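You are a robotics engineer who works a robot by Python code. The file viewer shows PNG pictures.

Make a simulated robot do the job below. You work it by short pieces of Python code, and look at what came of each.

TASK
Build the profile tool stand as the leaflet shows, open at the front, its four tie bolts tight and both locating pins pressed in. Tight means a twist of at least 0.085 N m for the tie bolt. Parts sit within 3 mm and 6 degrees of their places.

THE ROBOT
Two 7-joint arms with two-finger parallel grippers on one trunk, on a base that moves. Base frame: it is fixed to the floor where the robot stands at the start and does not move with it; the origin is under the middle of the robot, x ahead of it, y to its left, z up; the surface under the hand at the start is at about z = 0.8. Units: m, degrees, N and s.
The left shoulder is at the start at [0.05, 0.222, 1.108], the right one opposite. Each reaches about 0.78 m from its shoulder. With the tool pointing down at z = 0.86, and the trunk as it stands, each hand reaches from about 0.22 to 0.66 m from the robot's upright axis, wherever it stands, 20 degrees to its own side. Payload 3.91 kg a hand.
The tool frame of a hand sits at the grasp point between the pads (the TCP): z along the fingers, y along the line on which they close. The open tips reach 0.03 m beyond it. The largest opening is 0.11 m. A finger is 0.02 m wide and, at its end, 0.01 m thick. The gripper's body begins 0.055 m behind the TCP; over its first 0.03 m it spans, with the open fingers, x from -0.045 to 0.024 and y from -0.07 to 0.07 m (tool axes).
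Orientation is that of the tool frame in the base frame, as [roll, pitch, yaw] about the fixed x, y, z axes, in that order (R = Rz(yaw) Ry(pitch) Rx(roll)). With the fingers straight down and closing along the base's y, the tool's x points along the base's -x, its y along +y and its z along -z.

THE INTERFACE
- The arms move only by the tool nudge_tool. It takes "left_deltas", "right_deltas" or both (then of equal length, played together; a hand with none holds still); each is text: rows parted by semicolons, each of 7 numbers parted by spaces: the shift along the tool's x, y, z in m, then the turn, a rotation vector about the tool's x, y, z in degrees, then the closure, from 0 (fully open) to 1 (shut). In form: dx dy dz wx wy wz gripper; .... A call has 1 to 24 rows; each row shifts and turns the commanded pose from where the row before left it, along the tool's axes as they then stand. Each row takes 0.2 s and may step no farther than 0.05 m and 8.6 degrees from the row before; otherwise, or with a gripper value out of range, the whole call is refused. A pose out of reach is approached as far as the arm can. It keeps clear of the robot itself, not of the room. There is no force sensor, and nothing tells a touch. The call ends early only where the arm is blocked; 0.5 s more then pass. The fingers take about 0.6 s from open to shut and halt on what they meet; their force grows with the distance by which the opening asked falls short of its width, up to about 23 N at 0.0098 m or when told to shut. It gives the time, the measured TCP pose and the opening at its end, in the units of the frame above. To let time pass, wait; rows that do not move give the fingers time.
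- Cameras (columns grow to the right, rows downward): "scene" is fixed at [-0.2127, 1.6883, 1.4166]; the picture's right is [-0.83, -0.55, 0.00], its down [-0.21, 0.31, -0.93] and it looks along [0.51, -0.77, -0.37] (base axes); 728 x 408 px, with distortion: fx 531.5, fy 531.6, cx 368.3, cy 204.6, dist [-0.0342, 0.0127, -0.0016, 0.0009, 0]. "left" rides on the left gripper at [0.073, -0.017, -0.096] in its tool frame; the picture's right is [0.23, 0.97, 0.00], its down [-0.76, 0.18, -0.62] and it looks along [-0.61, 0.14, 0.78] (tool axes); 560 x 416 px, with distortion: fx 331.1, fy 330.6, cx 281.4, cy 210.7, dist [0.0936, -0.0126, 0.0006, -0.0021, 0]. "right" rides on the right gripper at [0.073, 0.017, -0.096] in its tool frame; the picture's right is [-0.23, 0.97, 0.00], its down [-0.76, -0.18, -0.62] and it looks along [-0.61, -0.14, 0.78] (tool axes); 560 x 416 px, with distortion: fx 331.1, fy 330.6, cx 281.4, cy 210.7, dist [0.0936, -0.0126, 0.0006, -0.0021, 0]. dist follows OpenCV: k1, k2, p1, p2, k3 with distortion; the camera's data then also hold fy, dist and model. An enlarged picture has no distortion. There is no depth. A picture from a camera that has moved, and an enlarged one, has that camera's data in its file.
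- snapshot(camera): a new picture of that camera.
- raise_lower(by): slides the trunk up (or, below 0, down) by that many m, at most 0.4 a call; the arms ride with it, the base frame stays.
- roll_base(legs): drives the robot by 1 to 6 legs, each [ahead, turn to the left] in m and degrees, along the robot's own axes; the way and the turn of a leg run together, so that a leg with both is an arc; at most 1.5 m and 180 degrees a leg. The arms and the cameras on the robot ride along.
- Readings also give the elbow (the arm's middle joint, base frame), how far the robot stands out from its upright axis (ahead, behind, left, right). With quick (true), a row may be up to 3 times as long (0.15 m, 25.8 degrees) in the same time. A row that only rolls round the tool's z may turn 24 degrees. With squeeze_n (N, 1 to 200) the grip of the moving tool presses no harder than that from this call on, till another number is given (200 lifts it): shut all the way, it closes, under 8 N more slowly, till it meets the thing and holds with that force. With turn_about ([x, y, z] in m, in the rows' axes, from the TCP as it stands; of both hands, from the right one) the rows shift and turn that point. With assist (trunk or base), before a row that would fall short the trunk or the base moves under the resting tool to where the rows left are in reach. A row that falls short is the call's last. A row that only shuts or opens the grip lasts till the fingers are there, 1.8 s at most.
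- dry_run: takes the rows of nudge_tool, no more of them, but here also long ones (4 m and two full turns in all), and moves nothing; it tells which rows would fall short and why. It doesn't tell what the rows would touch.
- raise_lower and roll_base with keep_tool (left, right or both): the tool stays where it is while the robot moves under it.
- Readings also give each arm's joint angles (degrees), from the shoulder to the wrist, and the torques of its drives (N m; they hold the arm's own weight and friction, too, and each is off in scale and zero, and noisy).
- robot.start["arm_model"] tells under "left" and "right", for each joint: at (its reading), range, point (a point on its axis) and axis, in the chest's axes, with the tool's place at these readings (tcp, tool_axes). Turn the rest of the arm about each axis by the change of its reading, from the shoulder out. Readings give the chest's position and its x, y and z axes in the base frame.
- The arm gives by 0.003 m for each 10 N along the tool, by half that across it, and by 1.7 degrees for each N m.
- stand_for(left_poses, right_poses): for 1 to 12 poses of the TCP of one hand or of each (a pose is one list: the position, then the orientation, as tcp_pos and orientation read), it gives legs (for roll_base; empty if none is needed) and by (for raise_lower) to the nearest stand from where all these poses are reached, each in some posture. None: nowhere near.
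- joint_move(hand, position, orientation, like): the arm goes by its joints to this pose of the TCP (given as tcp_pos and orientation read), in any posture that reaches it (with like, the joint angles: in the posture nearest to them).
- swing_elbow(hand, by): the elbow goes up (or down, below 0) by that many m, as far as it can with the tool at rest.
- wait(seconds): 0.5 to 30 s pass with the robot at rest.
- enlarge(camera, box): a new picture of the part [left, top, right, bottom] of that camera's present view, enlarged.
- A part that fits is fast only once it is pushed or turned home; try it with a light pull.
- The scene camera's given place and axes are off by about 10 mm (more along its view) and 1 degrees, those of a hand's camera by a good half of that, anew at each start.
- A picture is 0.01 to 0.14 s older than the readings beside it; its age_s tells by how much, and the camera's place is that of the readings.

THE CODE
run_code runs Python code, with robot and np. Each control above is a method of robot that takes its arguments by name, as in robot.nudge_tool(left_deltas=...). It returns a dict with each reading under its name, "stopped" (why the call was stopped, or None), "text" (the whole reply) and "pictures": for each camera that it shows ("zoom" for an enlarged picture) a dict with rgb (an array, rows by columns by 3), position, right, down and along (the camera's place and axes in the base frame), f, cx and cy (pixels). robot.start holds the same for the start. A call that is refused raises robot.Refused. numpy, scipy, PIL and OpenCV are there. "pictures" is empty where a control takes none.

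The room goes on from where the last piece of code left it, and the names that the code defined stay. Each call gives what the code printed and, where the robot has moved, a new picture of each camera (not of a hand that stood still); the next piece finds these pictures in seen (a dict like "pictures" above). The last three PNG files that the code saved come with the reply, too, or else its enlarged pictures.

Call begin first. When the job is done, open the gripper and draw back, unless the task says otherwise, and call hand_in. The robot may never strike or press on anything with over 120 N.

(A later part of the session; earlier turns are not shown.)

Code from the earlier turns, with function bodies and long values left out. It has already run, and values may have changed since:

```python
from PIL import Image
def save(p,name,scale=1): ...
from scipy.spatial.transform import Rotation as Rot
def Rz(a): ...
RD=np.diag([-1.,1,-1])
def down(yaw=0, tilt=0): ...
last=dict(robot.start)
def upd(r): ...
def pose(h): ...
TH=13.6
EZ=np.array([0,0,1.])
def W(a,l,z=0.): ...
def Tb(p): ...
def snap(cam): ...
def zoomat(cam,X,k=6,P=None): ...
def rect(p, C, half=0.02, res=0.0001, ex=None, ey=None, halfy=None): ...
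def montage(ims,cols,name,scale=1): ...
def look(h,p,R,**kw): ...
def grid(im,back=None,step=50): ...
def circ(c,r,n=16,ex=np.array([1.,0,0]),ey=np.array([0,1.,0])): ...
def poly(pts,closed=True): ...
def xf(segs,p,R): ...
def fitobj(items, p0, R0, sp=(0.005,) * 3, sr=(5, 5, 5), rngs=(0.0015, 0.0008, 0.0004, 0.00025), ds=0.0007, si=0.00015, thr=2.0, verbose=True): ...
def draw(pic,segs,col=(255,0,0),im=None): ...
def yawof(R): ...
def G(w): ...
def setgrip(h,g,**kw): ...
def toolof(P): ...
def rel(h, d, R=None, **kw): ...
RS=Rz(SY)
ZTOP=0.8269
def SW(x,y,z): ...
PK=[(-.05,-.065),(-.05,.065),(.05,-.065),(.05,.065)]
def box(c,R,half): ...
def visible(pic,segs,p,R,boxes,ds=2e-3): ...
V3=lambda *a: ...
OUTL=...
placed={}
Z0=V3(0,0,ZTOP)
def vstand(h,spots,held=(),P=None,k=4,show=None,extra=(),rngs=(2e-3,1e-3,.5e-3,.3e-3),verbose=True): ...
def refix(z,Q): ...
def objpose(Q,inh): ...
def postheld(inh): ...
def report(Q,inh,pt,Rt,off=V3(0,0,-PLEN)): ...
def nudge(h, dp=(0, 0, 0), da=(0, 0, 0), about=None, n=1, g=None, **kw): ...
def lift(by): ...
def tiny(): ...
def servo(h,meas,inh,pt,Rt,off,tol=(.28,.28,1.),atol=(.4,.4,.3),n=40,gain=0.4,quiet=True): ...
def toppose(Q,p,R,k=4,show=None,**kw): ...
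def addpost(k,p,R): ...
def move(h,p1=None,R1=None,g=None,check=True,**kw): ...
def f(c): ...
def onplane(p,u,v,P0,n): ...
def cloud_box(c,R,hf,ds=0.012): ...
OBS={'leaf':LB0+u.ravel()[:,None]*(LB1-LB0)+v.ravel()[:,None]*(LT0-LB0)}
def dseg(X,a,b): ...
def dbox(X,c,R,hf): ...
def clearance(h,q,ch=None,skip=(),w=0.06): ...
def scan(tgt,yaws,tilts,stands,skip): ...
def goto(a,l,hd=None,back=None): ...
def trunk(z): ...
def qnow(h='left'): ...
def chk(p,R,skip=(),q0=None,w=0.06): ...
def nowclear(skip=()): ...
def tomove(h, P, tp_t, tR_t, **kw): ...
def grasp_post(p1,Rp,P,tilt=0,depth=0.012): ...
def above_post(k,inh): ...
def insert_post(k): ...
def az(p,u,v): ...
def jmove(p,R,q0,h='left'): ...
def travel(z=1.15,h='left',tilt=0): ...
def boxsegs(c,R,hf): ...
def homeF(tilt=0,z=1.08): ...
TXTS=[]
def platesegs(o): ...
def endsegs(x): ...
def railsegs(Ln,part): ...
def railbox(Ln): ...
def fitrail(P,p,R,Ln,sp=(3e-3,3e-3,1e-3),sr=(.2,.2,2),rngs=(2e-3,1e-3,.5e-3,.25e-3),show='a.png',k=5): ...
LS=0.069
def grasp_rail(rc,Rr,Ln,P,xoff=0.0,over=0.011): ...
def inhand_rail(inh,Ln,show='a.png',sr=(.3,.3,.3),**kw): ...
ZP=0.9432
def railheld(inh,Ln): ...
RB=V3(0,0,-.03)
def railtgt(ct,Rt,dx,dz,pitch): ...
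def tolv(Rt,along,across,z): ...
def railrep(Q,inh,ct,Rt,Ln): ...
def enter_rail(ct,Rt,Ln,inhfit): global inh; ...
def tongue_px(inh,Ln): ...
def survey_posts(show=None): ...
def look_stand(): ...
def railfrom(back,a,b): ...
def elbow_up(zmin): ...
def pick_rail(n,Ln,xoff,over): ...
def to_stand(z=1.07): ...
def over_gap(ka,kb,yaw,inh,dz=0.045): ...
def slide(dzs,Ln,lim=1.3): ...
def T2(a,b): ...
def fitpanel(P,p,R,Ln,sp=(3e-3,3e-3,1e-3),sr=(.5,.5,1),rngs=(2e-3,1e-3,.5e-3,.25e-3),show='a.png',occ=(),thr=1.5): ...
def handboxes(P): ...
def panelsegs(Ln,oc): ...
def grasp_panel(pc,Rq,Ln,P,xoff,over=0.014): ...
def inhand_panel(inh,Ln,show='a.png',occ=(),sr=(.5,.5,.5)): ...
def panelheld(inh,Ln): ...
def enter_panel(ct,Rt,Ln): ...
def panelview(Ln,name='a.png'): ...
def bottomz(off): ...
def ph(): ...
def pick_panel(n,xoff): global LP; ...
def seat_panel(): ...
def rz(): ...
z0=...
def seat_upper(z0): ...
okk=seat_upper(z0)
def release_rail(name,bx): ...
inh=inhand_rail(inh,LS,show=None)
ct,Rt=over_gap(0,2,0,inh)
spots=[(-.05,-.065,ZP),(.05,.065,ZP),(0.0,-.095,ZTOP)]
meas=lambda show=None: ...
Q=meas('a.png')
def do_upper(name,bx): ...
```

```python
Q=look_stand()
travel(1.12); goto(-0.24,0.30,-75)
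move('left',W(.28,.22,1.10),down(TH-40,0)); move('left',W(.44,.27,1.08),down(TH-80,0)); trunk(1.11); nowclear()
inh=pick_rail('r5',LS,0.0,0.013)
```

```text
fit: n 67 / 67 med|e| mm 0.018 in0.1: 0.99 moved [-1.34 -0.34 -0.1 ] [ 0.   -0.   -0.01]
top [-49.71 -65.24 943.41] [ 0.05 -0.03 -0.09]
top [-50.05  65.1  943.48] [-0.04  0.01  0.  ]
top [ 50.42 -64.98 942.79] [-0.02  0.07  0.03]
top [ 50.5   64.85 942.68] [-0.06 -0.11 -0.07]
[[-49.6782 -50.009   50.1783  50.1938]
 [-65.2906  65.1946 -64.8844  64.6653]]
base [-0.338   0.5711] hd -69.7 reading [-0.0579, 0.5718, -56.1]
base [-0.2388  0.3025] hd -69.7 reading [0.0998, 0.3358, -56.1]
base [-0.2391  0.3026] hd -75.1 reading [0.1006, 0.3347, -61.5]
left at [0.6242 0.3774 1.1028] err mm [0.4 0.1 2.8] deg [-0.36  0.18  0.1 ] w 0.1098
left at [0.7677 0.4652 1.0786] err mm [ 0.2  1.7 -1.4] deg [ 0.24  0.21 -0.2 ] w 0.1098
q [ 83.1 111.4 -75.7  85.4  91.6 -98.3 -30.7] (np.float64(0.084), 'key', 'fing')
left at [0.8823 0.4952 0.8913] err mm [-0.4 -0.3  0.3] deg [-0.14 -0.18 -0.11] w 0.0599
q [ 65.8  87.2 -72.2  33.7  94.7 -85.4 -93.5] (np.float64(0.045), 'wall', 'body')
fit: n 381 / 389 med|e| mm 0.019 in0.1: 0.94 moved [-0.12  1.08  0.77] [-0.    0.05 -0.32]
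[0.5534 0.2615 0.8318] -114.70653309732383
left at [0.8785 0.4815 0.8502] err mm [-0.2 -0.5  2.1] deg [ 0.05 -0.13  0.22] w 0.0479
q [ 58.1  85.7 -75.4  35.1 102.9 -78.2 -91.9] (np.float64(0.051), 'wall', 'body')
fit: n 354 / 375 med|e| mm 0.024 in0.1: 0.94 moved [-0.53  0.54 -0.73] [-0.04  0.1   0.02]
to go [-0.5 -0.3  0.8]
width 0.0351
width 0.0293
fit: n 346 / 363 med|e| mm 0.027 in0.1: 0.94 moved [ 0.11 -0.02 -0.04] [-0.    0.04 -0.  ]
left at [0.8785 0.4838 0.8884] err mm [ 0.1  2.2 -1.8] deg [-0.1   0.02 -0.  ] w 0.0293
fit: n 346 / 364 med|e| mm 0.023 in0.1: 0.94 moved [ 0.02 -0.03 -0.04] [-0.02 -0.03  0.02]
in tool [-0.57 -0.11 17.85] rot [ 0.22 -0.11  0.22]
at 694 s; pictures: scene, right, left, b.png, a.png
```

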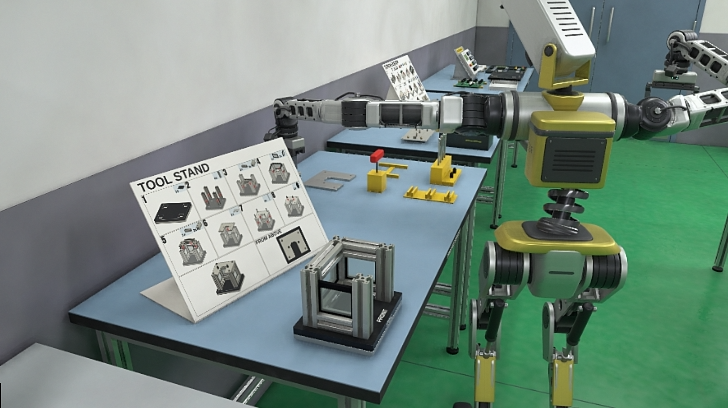

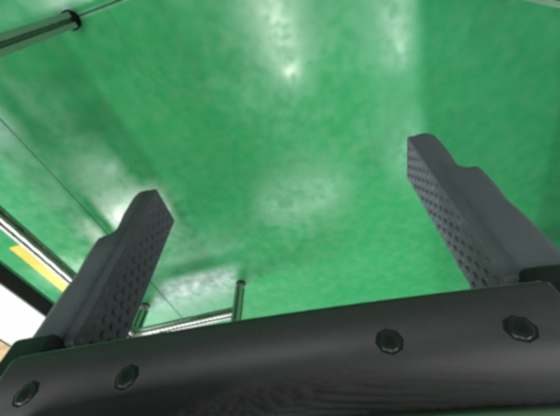

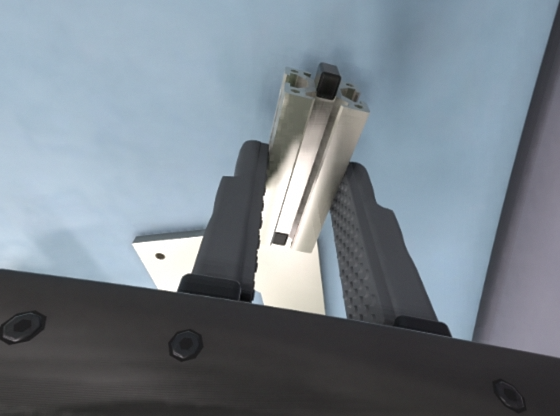

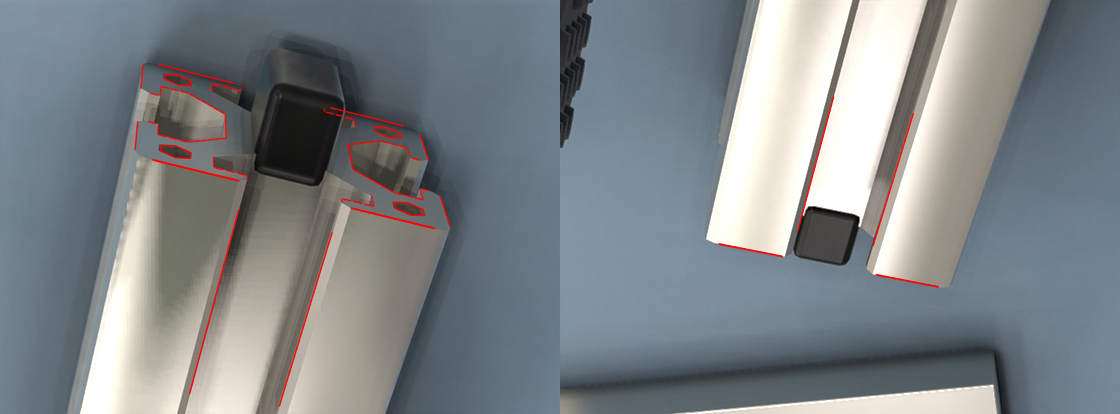

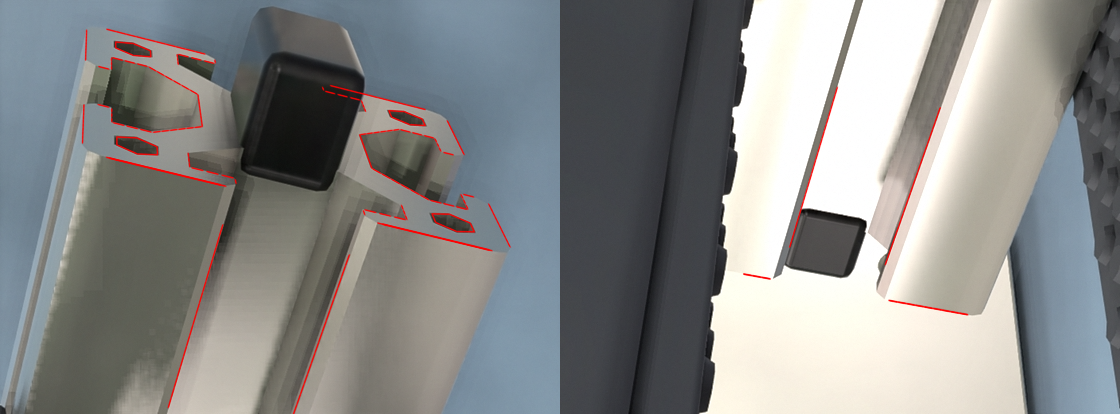

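```python
move('left',W(.48,.29,0.98),down(TH-80)); homeF(z=1.05); goto(-0.34,0.57,0); inh=inhand_rail(inh,LS,show=None)
ct,Rt=over_gap(1,3,0,inh)
spots=[(-.05,.065,ZP),(.05,-.065,ZP)]
print(do_upper('urail_left',box(V3(0,.065,.9265),np.eye(3),[.035,.0155,.0155])))
```

```text
left at [0.8021 0.4909 0.9803] err mm [ 0.4 -1.4  0.3] deg [ 0.22 -0.01  0.2 ] w 0.0293
left at [0.8034 0.4908 0.9435] err mm [ 1.3 -0.1  0.3] deg [ 0.05  0.13 -0.1 ] w 0.0293
left at [0.6061 0.4036 1.0499] err mm [-0.9 -0.5 -0.1] deg [ 0.02  0.2  -0.  ] w 0.0293
left at [0.5411 0.2126 1.132 ] err mm [ 1.  -0.4  2. ] deg [ 0.09 -0.05 -0.1 ] w 0.0293
[ 100.5   80.   -76.9  124.1  105.2 -108.3   76.5]
base [-0.239  0.303] hd -69.1 reading [0.0997, 0.3349, -55.5]
base [-0.3413  0.5687] hd -69.0 reading [-0.0626, 0.5693, -55.4]
base [-0.3413  0.5685] hd 0.7 reading [-0.0636, 0.5715, 14.3]
fit: n 348 / 364 med|e| mm 0.025 in0.1: 0.95 moved [0.06 0.07 0.01] [-0.    0.01  0.07]
in tool [-0.66 -0.1  17.84] rot [ 0.22 -0.09  0.14]
gap 70.20418041810245 yaw -0.3026816901178132
left at [0.2999 1.0132 1.0069] err mm [2.  0.4 0.9] deg [-0.16  0.17  0.11] w 0.0293
q [ 82.8  61.6 -83.6  94.   86.7 -90.6  31.3] (np.float64(0.274), 'table', 'wrist')
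left at [0.299  1.0137 1.0003] err mm [-1.2  1.   0.9] deg [ 0.11 -0.05 -0.04] w 0.0293
servo ok 1 [ 0.01 -0.39  0.22] [ 0.   -0.14  0.05]
fit: n 348 / 364 med|e| mm 0.025 in0.1: 0.93 moved [-0.    0.    0.02] [-0.03 -0.01  0.01]
in tool [-0.66 -0.1  17.81] rot [ 0.25 -0.1   0.14]
 near/far bottom (along,across,z): [array([-35.23,  -0.45,   1.94]), array([33.65, -0.38, -2.2 ])]
servo ok 4 [0.31 0.42 0.31] [-0.07 -0.14  0.07]
fit: n 354 / 364 med|e| mm 0.025 in0.1: 0.94 moved [-0.01  0.01  0.  ] [-0.05 -0.01 -0.01]
in tool [-0.65 -0.09 17.81] rot [ 0.3  -0.09  0.15]
 near/far bottom (along,across,z): [array([-33.23,   0.28,  -1.73]), array([35.64,  0.35, -5.97])]
servo ok 2 [-0.44  0.02  0.58] [-0.05  0.37  0.05]
fit: n 355 / 364 med|e| mm 0.024 in0.1: 0.88 moved [ 0.03  0.   -0.04] [ 0.1  -0.01  0.03]
in tool [-0.68 -0.1  17.85] rot [ 0.21 -0.13  0.12]
 near/far bottom (along,across,z): [array([-34.9 ,   0.02,  -4.07]), array([34.1 ,  0.11, -4.47])]
True
rail top [ -0.13  64.97 968.93] (array([-1.1436,  1.2955]), np.float64(1384.0))
rail top [  0.66  65.61 961.63] (array([-1.1872,  1.3667]), np.float64(1238.0))
rail top [  0.67  65.51 951.72] (array([-1.0948,  1.2093]), np.float64(1260.0))
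rail top [  0.74  65.5  947.3 ] (array([0.0014, 0.3724]), np.float64(1871.0))
rail top [  0.66  65.7  943.34] (array([0.6897, 0.0919]), np.float64(3880.0))
rail top [  0.6   64.81 942.45] (array([0.7387, 0.2726]), np.float64(3521.0))
width 0.0343
width 0.0461
left at [0.2965 1.0137 1.0251] err mm [-0.7  0.7  1.5] deg [0. 0. 0.] w 0.0461
True
at 725 s; pictures: scene, right, left, b.png
```

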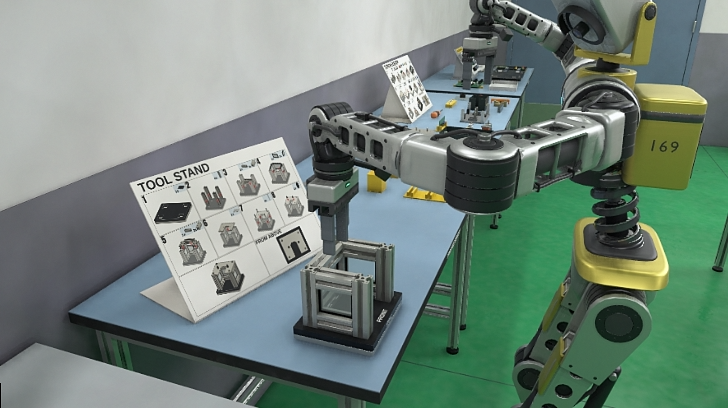

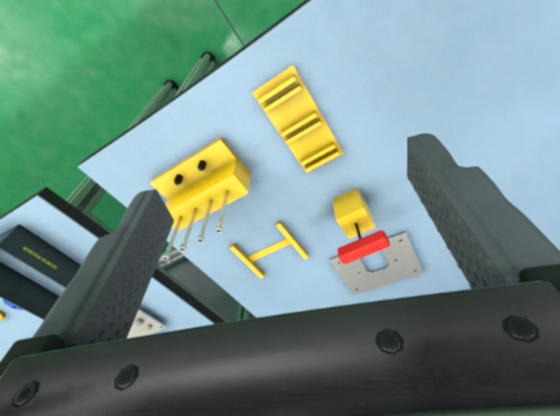

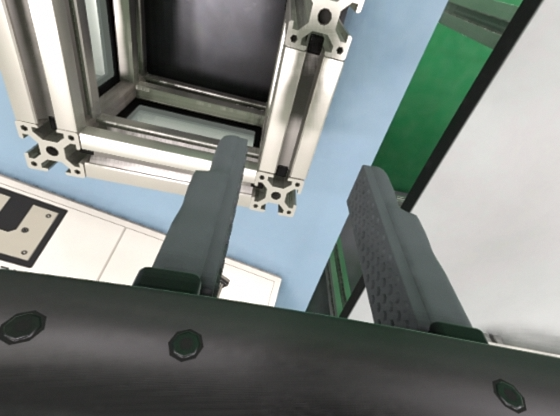

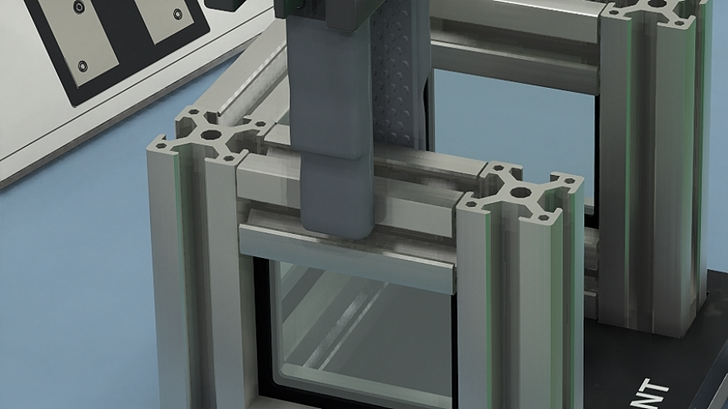

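```python
Q=look_stand(); Image.fromarray(Q['rgb']).save('b.png')
OBS['key']=np.r_[cloud_box(W(.303,.134,.83),Rz(TH),[.022,.022,.03]),cloud_box(W(.303,.134,.918),Rz(TH),[.012,.042,.012])]
travel(1.12); goto(-0.24,0.17,-75)
move('left',W(.28,.10,1.10),down(TH,0)); move('left',W(.42,.12,1.08),down(TH,0)); trunk(1.14)
PA=look('left',W(.47,.12,1.0),down(TH-13,-8)); nowclear()
im,back=rect(PA,W(0.48,0.12,0.809),0.10,2e-4,halfy=0.085); Image.fromarray(grid(im,step=100)).save('a.png')
```

```text
fit: n 67 / 67 med|e| mm 0.022 in0.1: 1.00 moved [0.13 0.01 0.02] [ 0.    0.   -0.01]
top [-49.87 -65.3  943.65] [ 0.07 -0.05 -0.1 ]
top [-50.17  65.07 943.57] [-0.02 -0.03 -0.02]
top [ 50.2  -65.06 943.14] [-0.02 -0.01  0.02]
top [ 50.32  64.75 943.09] [-0.08 -0.17 -0.12]
[[-49.8094 -50.1157  50.1696  50.2513]
 [-65.4027  65.2064 -65.0448  64.7072]]
base [-0.3408  0.5693] hd -74.6 reading [-0.0631, 0.5754, -61.0]
base [-0.2321  0.169 ] hd -74.6 reading [0.1389, 0.2063, -61.0]
left at [0.6496 0.2617 1.0998] err mm [-2.4  1.1 -0.2] deg [-0.19 -0.05 -0.1 ] w 0.1096
left at [0.7841 0.315  1.0797] err mm [ 0.7  2.  -0.3] deg [ 0.22 -0.05  0.  ] w 0.1096
left at [0.8316 0.3257 0.9994] err mm [-0.4  1.  -0.6] deg [-0.01  0.5  -0.  ] w 0.1096
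q [  79.1  100.5  -71.7   67.2   93.1 -105.1   29.7] (np.float64(0.123), 'wall', 'fore')
at 740 s; pictures: scene, right, left, b.png, a.png
```

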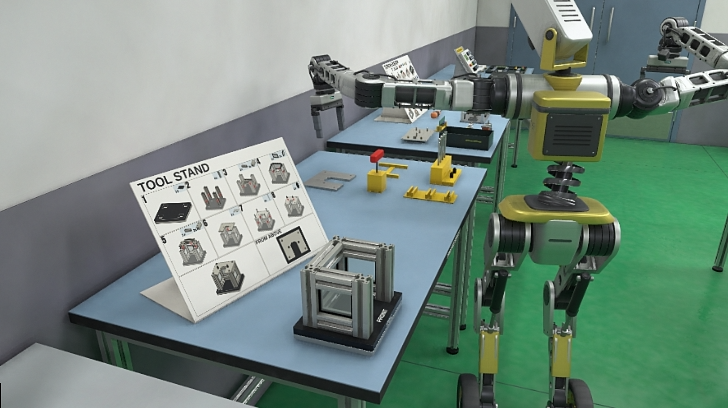

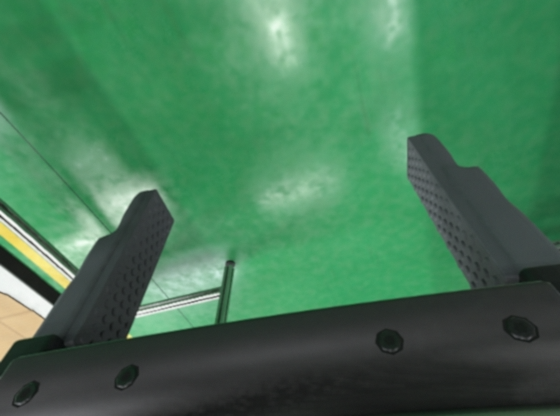

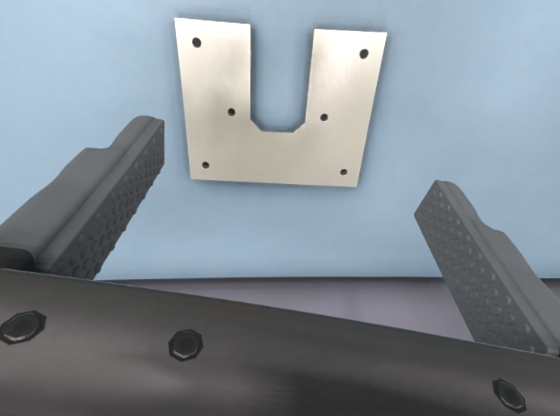

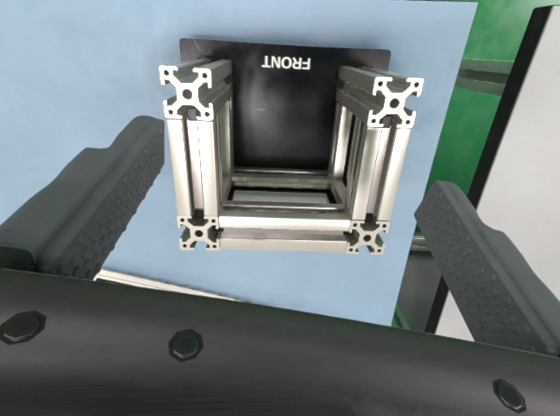

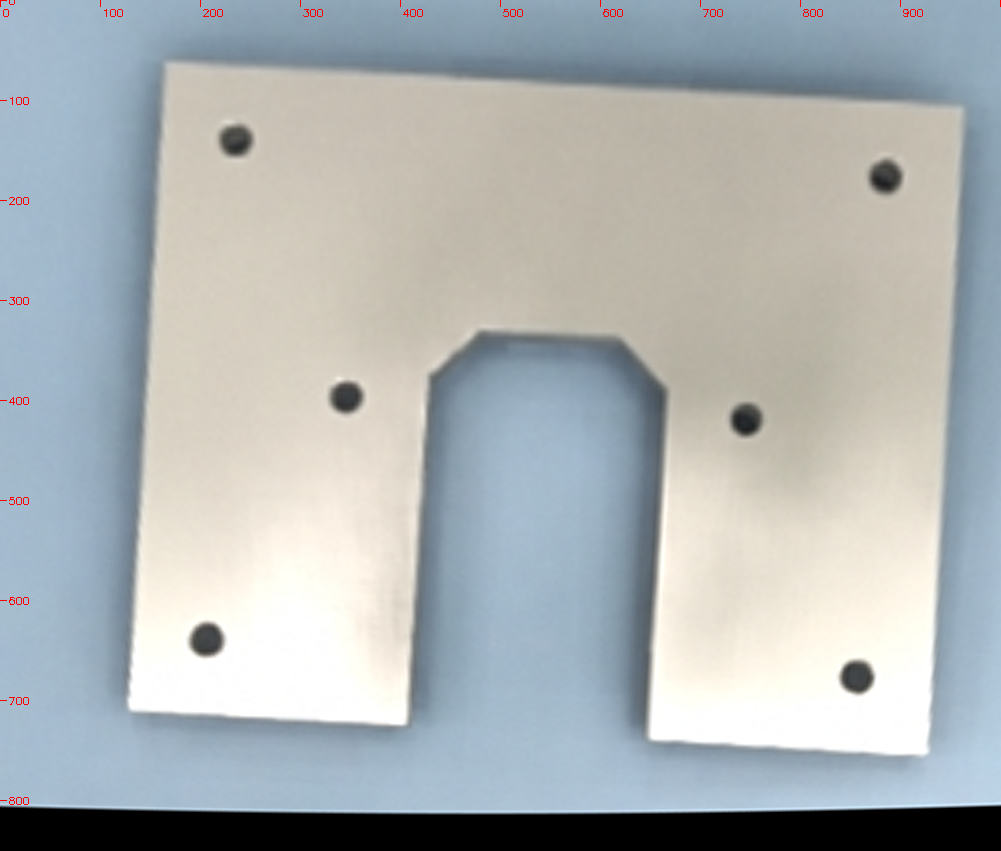

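```python
TT=0.008
TPO=[(-.065,.08),(.065,.08),(.065,-.08),(-.065,-.08),(-.065,-.024),(.0045,-.024),(.0145,-.014),(.0145,.014),(.0045,.024),(-.065,.024)]
def platetop(oc,holes=True,allsides=False):
    S_=[]
    for a,b in poly([(x,y,0) for x,y in TPO]):
        d=(b-a)/np.linalg.norm(b-a); n=np.array([-d[1],d[0],0])
        if allsides or (oc-a)@n<0: S_.append((a+d*.001,b-d*.001))
    if holes:
        for x,y in PK: S_+=circ(V3(x,y,0),.0033,16)*3
        for y in(-.04,.04): S_+=circ(V3(0,y,0),.0031,16)*3
    return S_
def fittop(P,p,R,spots_,sp=(3e-3,3e-3,1e-3),sr=(.2,.2,2),rngs=(2e-3,1e-3,.5e-3,.25e-3),show='a.png',k=5,occ=None,allsides=False):
    h=P['cam']; items=[]; B=handboxes(P) if occ is None else occ; oc=R.T@(P['position']-p)
    for c_ in spots_:
        z=zoomat(h,p+R@V3(*c_,0),k,P)
        if 'fix' in P: z=refix(z,P)
        sg=visible(z,platetop(oc,allsides=allsides),p,R,B,1.2e-3)
        if len(sg)>3: items.append((z,sg))
    p,R=fitobj(items,p,R,sp=sp,sr=sr,rngs=rngs,ds=1.1e-3)
    if show: montage([draw(z,xf(sg,p,R)) for z,sg in items],3,show,0.8)
    return p,R
hs=[back(*u) for u in[(236,140),(886,177),(207,639),(857,677)]]; tc=np.mean(hs,0); d=hs[0]+hs[1]-hs[2]-hs[3]; Rtp=Rz(np.degrees(np.arctan2(d[1],d[0])))
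tc,Rtp=fittop(PA,tc,Rtp,PK+[(0,.03),(0,-.03)],show='b.png',k=4); print(Tb(tc),yawof(Rtp)-TH)
GX=0.03975
Rg=Rtp@Rz(-90)@RD
P=look('left',tc+Rtp@[GX,0,0.065],Rg,g=G(0.068)); nowclear(); chk(tc+Rtp@[GX,0,0.023],Rg)
sp_=[(0,.035),(0,-.035),(.05,-.065),(-.05,-.065),(.065,.03)]
tc,Rtp=fittop(P,tc,Rtp,sp_); print(Tb(tc),yawof(Rtp)-TH)
```

```text
fit: n 782 / 789 med|e| mm 0.023 in0.1: 0.67 moved [0.17 0.48 0.14] [-0.04 -0.22  0.07]
[0.4836 0.1111 0.8091] -3.2574636000920076
left at [0.8894 0.3264 0.8748] err mm [ 3.3 -0.1  0.5] deg [-0.01 -0.09 -0.04] w 0.0678
q [ 68.3  92.6 -87.6  54.1 102.4 -74.7 -58.6] (np.float64(0.079), 'wall', 'body')
ik [ 26.  90. -55.  52. 109. -67. -60.] err 0.0 margin 48.0 (np.float64(0.082), 'wall', 'body')
fit: n 263 / 291 med|e| mm 0.025 in0.1: 0.69 moved [-0.09  0.43  0.02] [-0.13  0.25 -0.08]
[0.4836 0.1116 0.8092] -3.3367354915297067
at 743 s; pictures: scene, left, b.png, a.png
```

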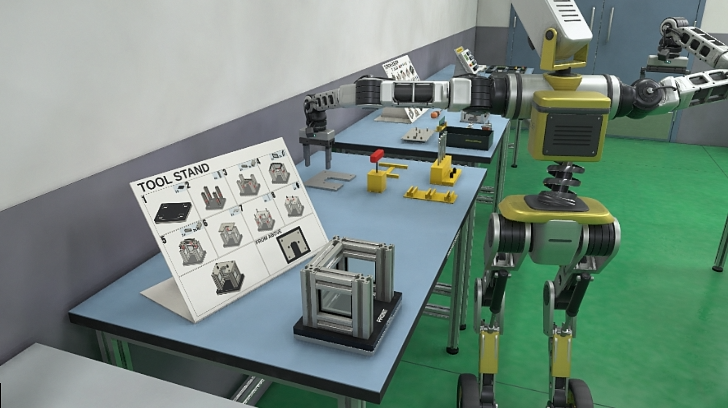

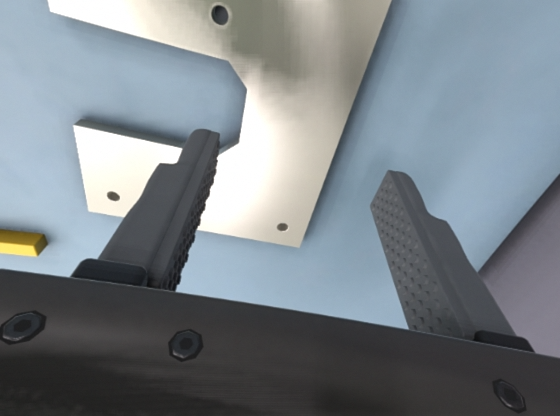

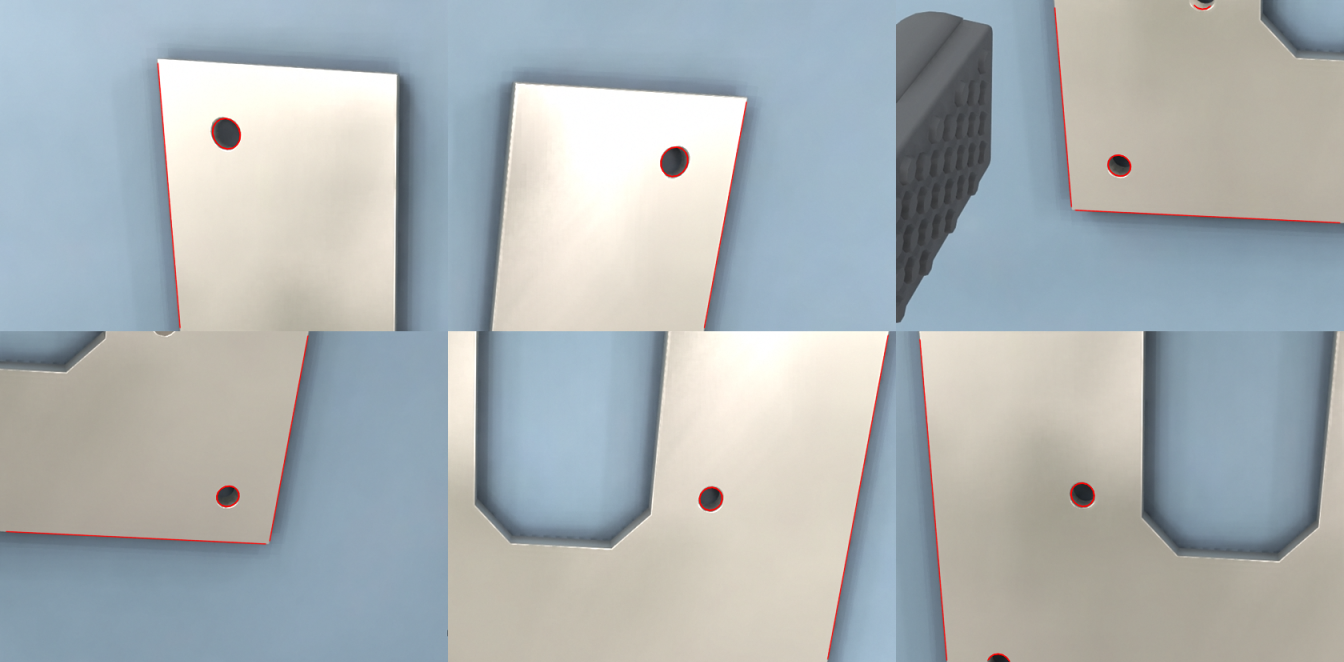

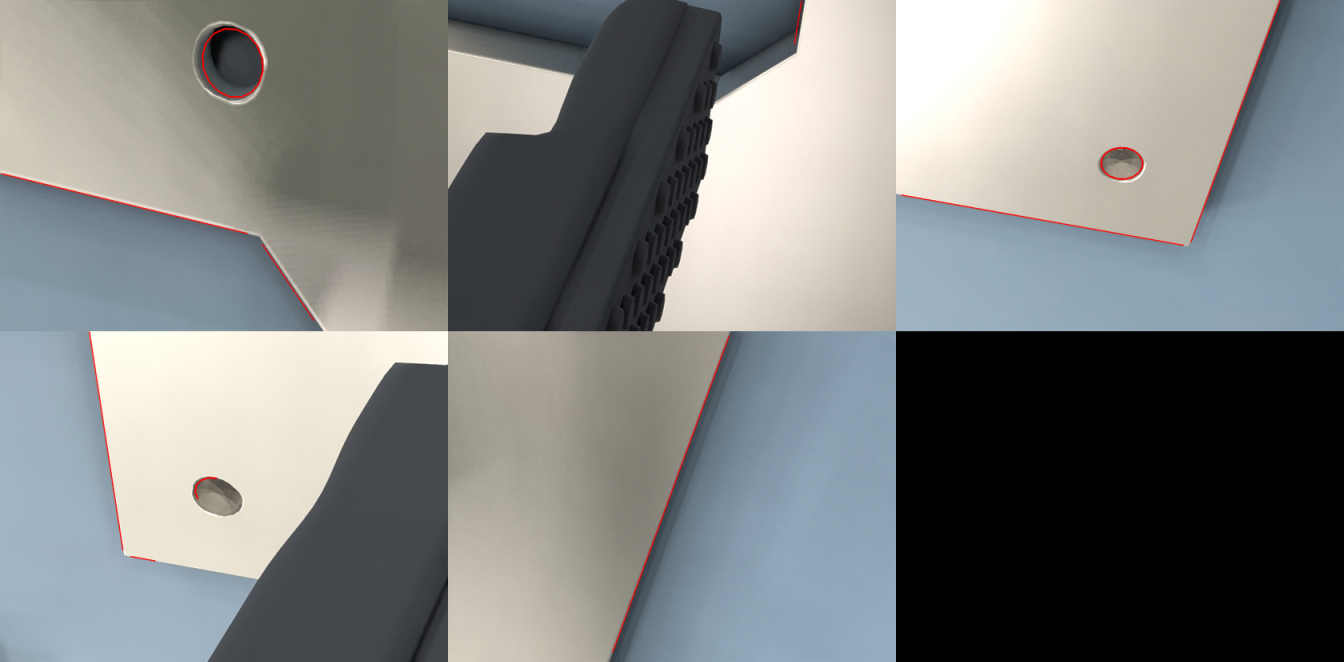

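```python
ims=[]
for c_ in[(0,.04),(.05,-.065)]:
    z=zoomat('left',tc+Rtp@V3(*c_,0),6,P); ims.append(grid(rect(z,tc+Rtp@V3(*c_,0),0.006,2.5e-5,-Rtp[:,1],-Rtp[:,0])[0],step=80))
z=zoomat('left',tc+Rtp@V3(-.05,-.024,0),6,P); ims.append(grid(rect(z,tc+Rtp@V3(-.05,-.024,-.004),0.006,2.5e-5,Rtp[:,0],-EZ)[0],step=80))
montage(ims,3,'a.png')
```

```text
at 743 s; pictures: a.png
```

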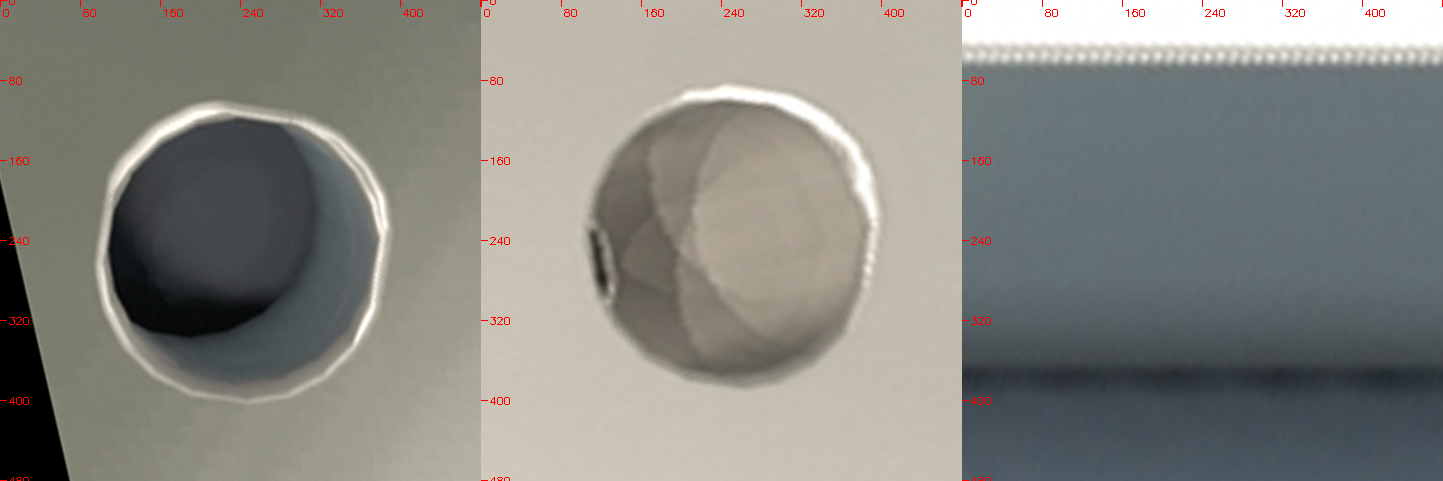

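```python
def platetop(oc,holes=True,allsides=False):
    S_=[]
    for a,b in poly([(x,y,-.00015) for x,y in TPO]):
        d=(b-a)/np.linalg.norm(b-a); n=np.array([-d[1],d[0],0])
        if allsides or (oc-a)@n<0: S_.append((a+d*.001,b-d*.001))
    if holes:
        for x,y in PK+[(0,.04),(0,-.04)]: S_+=circ(V3(x,y,-.0002),.0034,16)
    return S_
tc,Rtp=fittop(P,tc,Rtp,sp_,show=None,sp=(2e-3,2e-3,.5e-3),sr=(.1,.1,1)); print(Tb(tc),yawof(Rtp)-TH)
Rtp=Rz(yawof(Rtp)); Rg=Rtp@Rz(-90)@RD
tgt=lambda tc: tc+Rtp@[GX,0,0.0235]
tomove('left',P,tgt(tc)+[0,0,0.012],Rg,g=G(0.064),step=0.015); nowclear()
sp_=[(0,.035),(0.01,-.025),(.05,-.065),(-.04,-.04),(.065,.03)]
for i in range(5):
    P=snap('left'); tc,R_=fittop(P,tc,Rtp,sp_,show=None,sp=(2e-3,2e-3,1e-3),sr=(.1,.1,.3)); tp,tR=toolof(P); e=tR.T@(tgt(tc)-tp)*1000; print('to go',e.round(1),np.degrees(Rot.from_matrix(tR@(R_@Rz(-90)@RD).T).as_rotvec()).round(2))
    if abs(e[1])<0.7 and abs(e[0])<1: break
    nudge('left',tR@(e*[.7,.7,0])/1000)
lift(-e[2]/1000); P=snap('left'); tc,R_=fittop(P,tc,Rtp,sp_,sp=(2e-3,2e-3,1e-3),sr=(.1,.1,.3)); tp,tR=toolof(P); e=tR.T@(tgt(tc)-tp)*1000; print('to go',e.round(1),pose('left')[0]); nowclear()
save(zoomat('scene',tc+[0,0,.02],6),'b.png')
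```

```text
fit: n 210 / 216 med|e| mm 0.012 in0.1: 0.85 moved [-0.04  0.01  0.23] [ 0.04 -0.03  0.02]
[0.4836 0.1116 0.8094] -3.3196455154752407
left at [0.8831 0.3269 0.8445] err mm [-2.3 -0.1  0.3] deg [-0.01 -0.31 -0.02] w 0.064
q [ 64.8  91.8 -91.1  54.5 106.6 -69.  -58.7] (np.float64(0.084), 'wall', 'body')
fit: n 182 / 195 med|e| mm 0.010 in0.1: 0.91 moved [ 0.02  0.52 -0.63] [-0.08 -0.1   0.08]
to go [-0.2  1.6 12.6] [-0.04 -0.21 -0.04]
fit: n 176 / 196 med|e| mm 0.010 in0.1: 0.91 moved [-1.38 -0.34  0.01] [-0.08 -0.11  0.13]
to go [ 0.7  1.  12.3] [-0.06 -0.2  -0.05]
fit: n 183 / 196 med|e| mm 0.009 in0.1: 0.90 moved [-0.3   0.56 -1.44] [-0.05 -0.07  0.09]
to go [ 0.6 -0.  12.5] [-0.09 -0.23 -0.05]
fit: n 171 / 183 med|e| mm 0.012 in0.1: 0.91 moved [1.53 0.31 0.67] [-0.12 -0.12  0.11]
to go [-0.1 -0.8 -0.2] [0.8856 0.3271 0.8324]
q [ 64.   90.8 -91.2  52.9 107.5 -68.5 -59.6] (np.float64(0.082), 'wall', 'body')
at 746 s; pictures: scene, right, left, a.png, b.png
```

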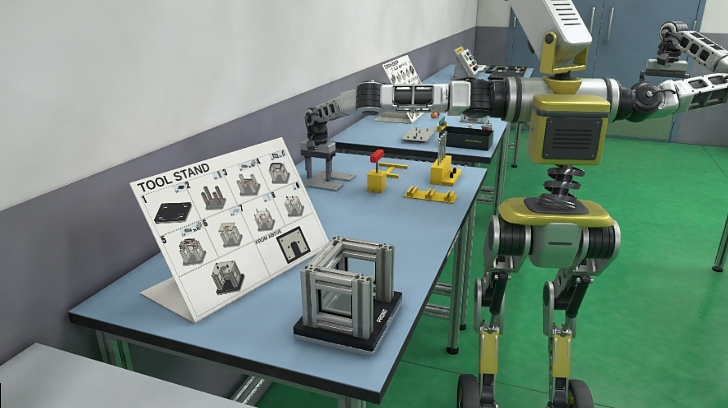

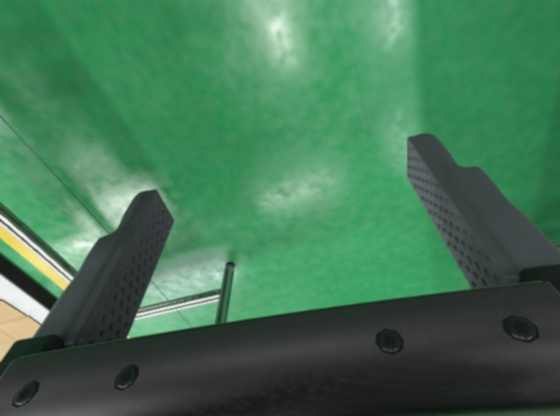

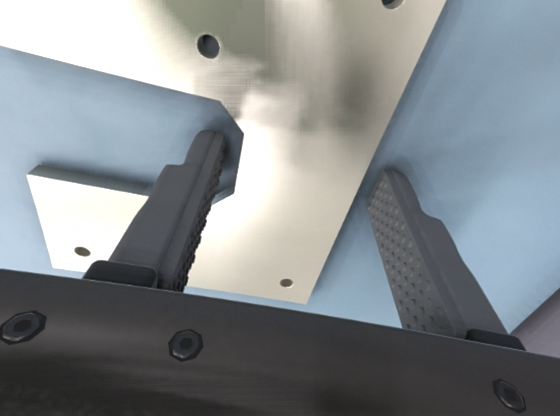

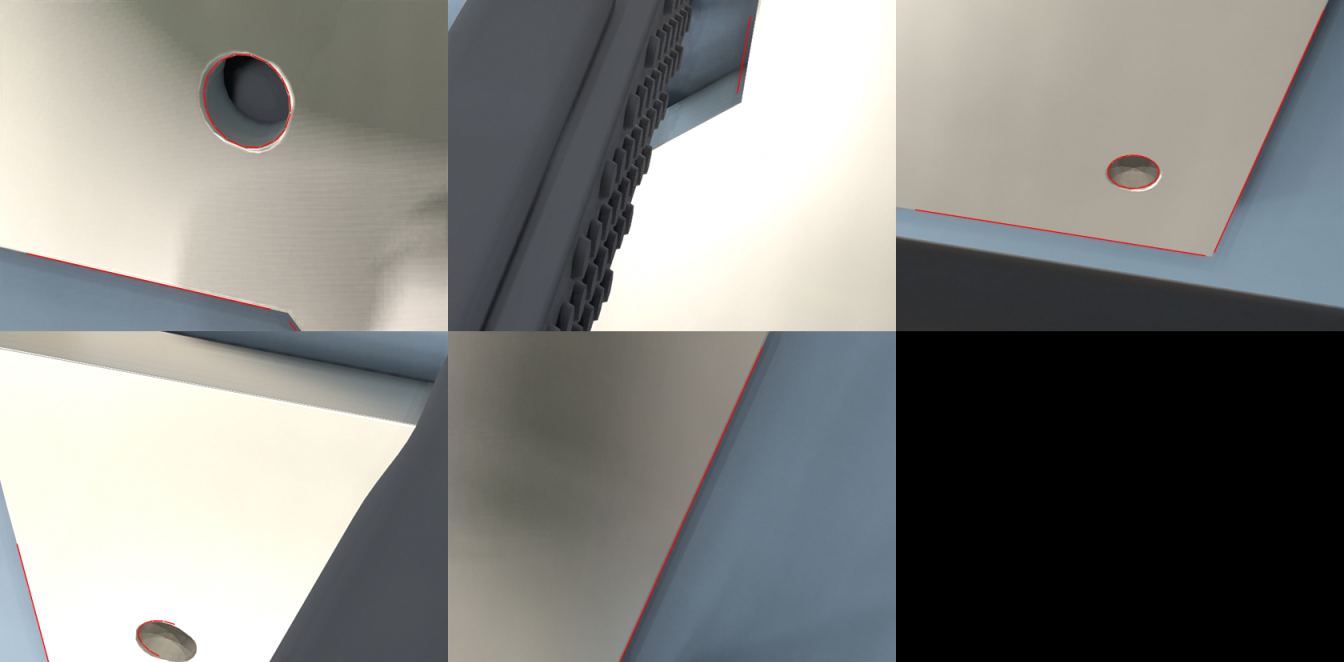

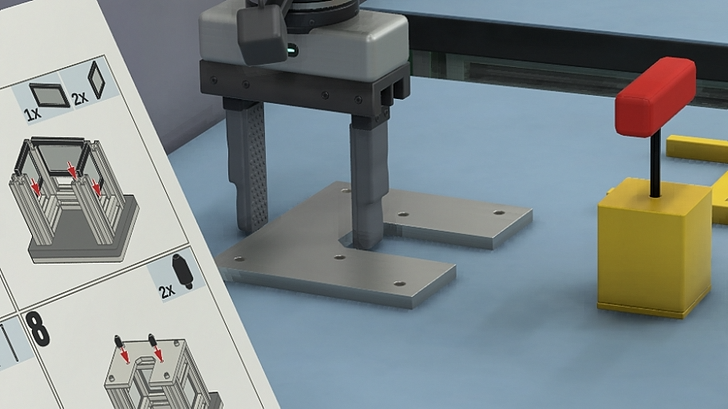

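```python
TPO=[(-.065,.08),(.065,.08),(.065,-.08),(-.065,-.08),(-.065,-.024),(.005,-.024),(.015,-.014),(.015,.014),(.005,.024),(-.065,.024)]
setgrip('left',G(0.055)); setgrip('left',1.0)
sp_=[(0,.035),(-.045,.024),(.05,-.065),(-.05,-.06),(.065,.03)]
P=snap('left'); tc,R_=fittop(P,tc,Rtp,sp_,show=None,sp=(2e-3,2e-3,1e-3),sr=(.1,.1,.5)); tp,tR=toolof(P); inh=(tR.T@(tc-tp),tR.T@R_)
R0top=RD@Rz(90)
def inhand_top(inh,show='a.png',rngs=(2e-3,1e-3,.5e-3,.25e-3)):
    P=snap('left'); p,R=objpose(P,inh); p,R=fittop(P,p,R,sp_,sp=(2e-3,)*3,sr=(2,2,2),show=show,rngs=rngs); tp,tR=toolof(P)
    o=(tR.T@(p-tp),tR.T@R); print('in tool',(o[0]*1000).round(2),'rot',np.degrees(Rot.from_matrix(o[1]@R0top.T).as_rotvec()).round(2)); return o
inh=inhand_top(inh,None)
lift(0.012); upd(robot.wait(seconds=1)); inh=inhand_top(inh); print(pose('left')[0],last['left_orientation'],last['left_width'])
save(zoomat('scene',tc+[0,0,.02],6),'b.png')
```

```text
width 0.0548
width 0.0516
fit: n 189 / 193 med|e| mm 0.016 in0.1: 0.87 moved [1.1  0.93 0.31] [-0.05 -0.11 -0.05]
fit: n 193 / 194 med|e| mm 0.013 in0.1: 0.88 moved [-0.01 -0.04 -0.04] [-0.04 -0.06 -0.02]
in tool [  0.48 -39.25  23.03] rot [-0.08 -0.3   0.03]
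fit: n 187 / 193 med|e| mm 0.023 in0.1: 0.90 moved [-0.01 -0.02 -0.03] [-0.01 -0.03 -0.02]
in tool [  0.47 -39.26  23.06] rot [-0.11 -0.31  0.06]
[0.8864 0.327  0.8441] [179.7, -0.1, 100.3] 0.0516
at 749 s; pictures: scene, right, left, a.png, b.png
```

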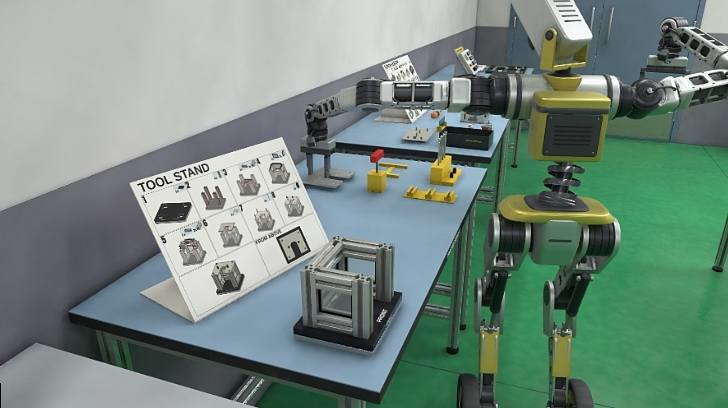

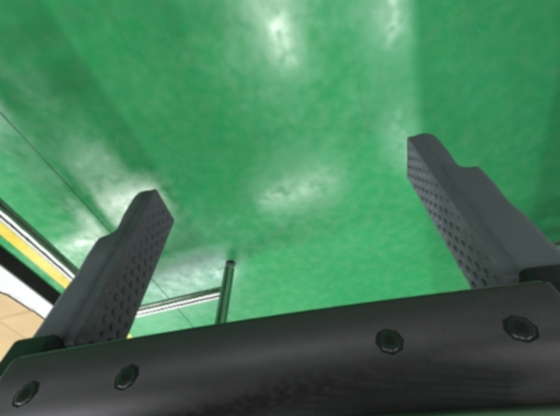

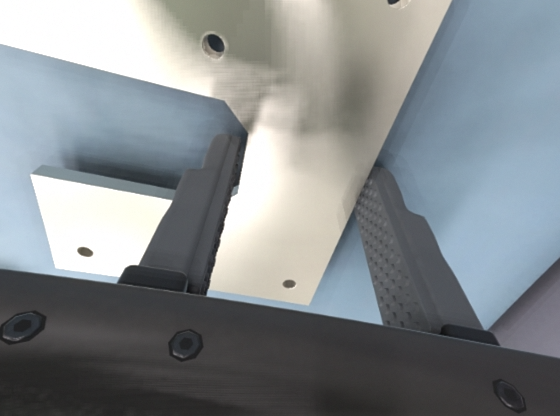

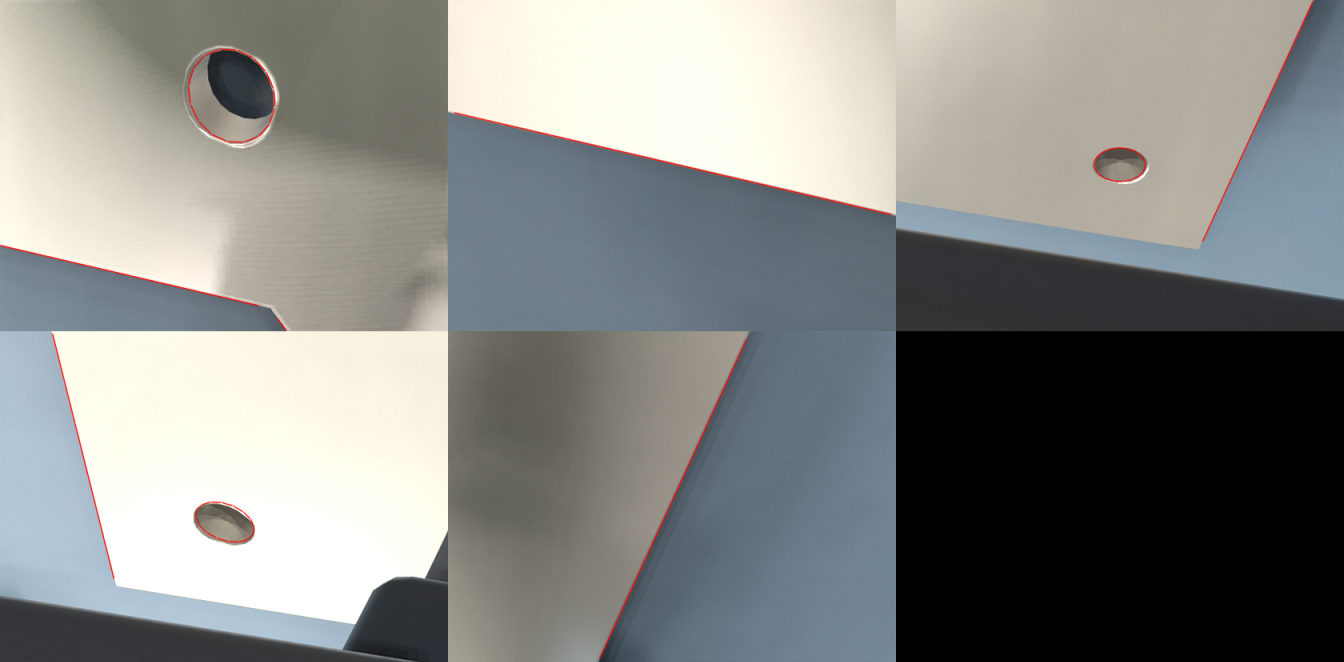

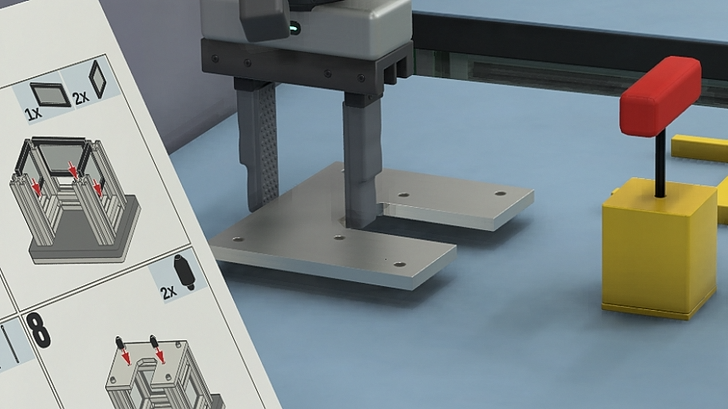

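```python
SCn=snap('scene')
zs_=[zoomat('scene',SW(*c_),6,SCn) for c_ in[(0,0.03,.93),(0,-.03,.95),(0,0.06,.84),(-.05,-.03,.84)]]
def scene_fix(show='a.png'):
    boxes=[box(SW(*c),RS@R,hf) for v in placed.values() for c,R,hf in v.get('boxes',[])]
    S_=[s for k in range(4) for s in placed['post%d'%k]['segs']]+[OUTL[0],OUTL[2]]+TXTS+[(V3(-.075,.095,ZTOP),V3(.075,.095,ZTOP)),OUTL[3]]
    S_=[(a-Z0,b-Z0) for a,b in S_]; p0=SW(*Z0)
    items=[(z,visible(z,S_,p0,RS,boxes,1.2e-3)) for z in zs_]
    p,R=fitobj(items,p0,RS,sp=(3e-3,)*3,sr=(.3,.3,.3),rngs=(1.5e-3,1e-3,.7e-3,.5e-3),ds=1.1e-3,si=0.3e-3)
    montage([draw(z,xf(sg,p,R)) for z,sg in items[:3:2]],2,show)
    return dict(fix=(p0,p,RS@R.T))
SFIX=scene_fix()
rel('left',[0,0,0.06],step=0.012); trunk(1.21); print(pose('left')[0])
move('left',pose('left')[0]*[1,1,0]+[0,0,1.06],step=0.015); inh=inhand_top(inh,None)
```

```text
fit: n 2083 / 2166 med|e| mm 0.064 in0.1: 0.68 moved [ 0.25 -0.46 -0.36] [-0.07  0.14 -0.25]
left at [0.8865 0.3275 0.9039] err mm [ 0.1  0.5 -0.2] deg [-0.02  0.1   0.  ] w 0.0516
[0.8856 0.3274 0.9779]
left at [0.8851 0.3249 1.0604] err mm [-0.5 -2.5  0.4] deg [-0.02  0.1   0.  ] w 0.0516
fit: n 185 / 193 med|e| mm 0.015 in0.1: 0.90 moved [0.04 0.02 0.  ] [-0.06  0.02  0.02]
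in tool [  0.48 -39.22  23.06] rot [-0.09 -0.37  0.04]
at 754 s; pictures: scene, right, left, a.png
```

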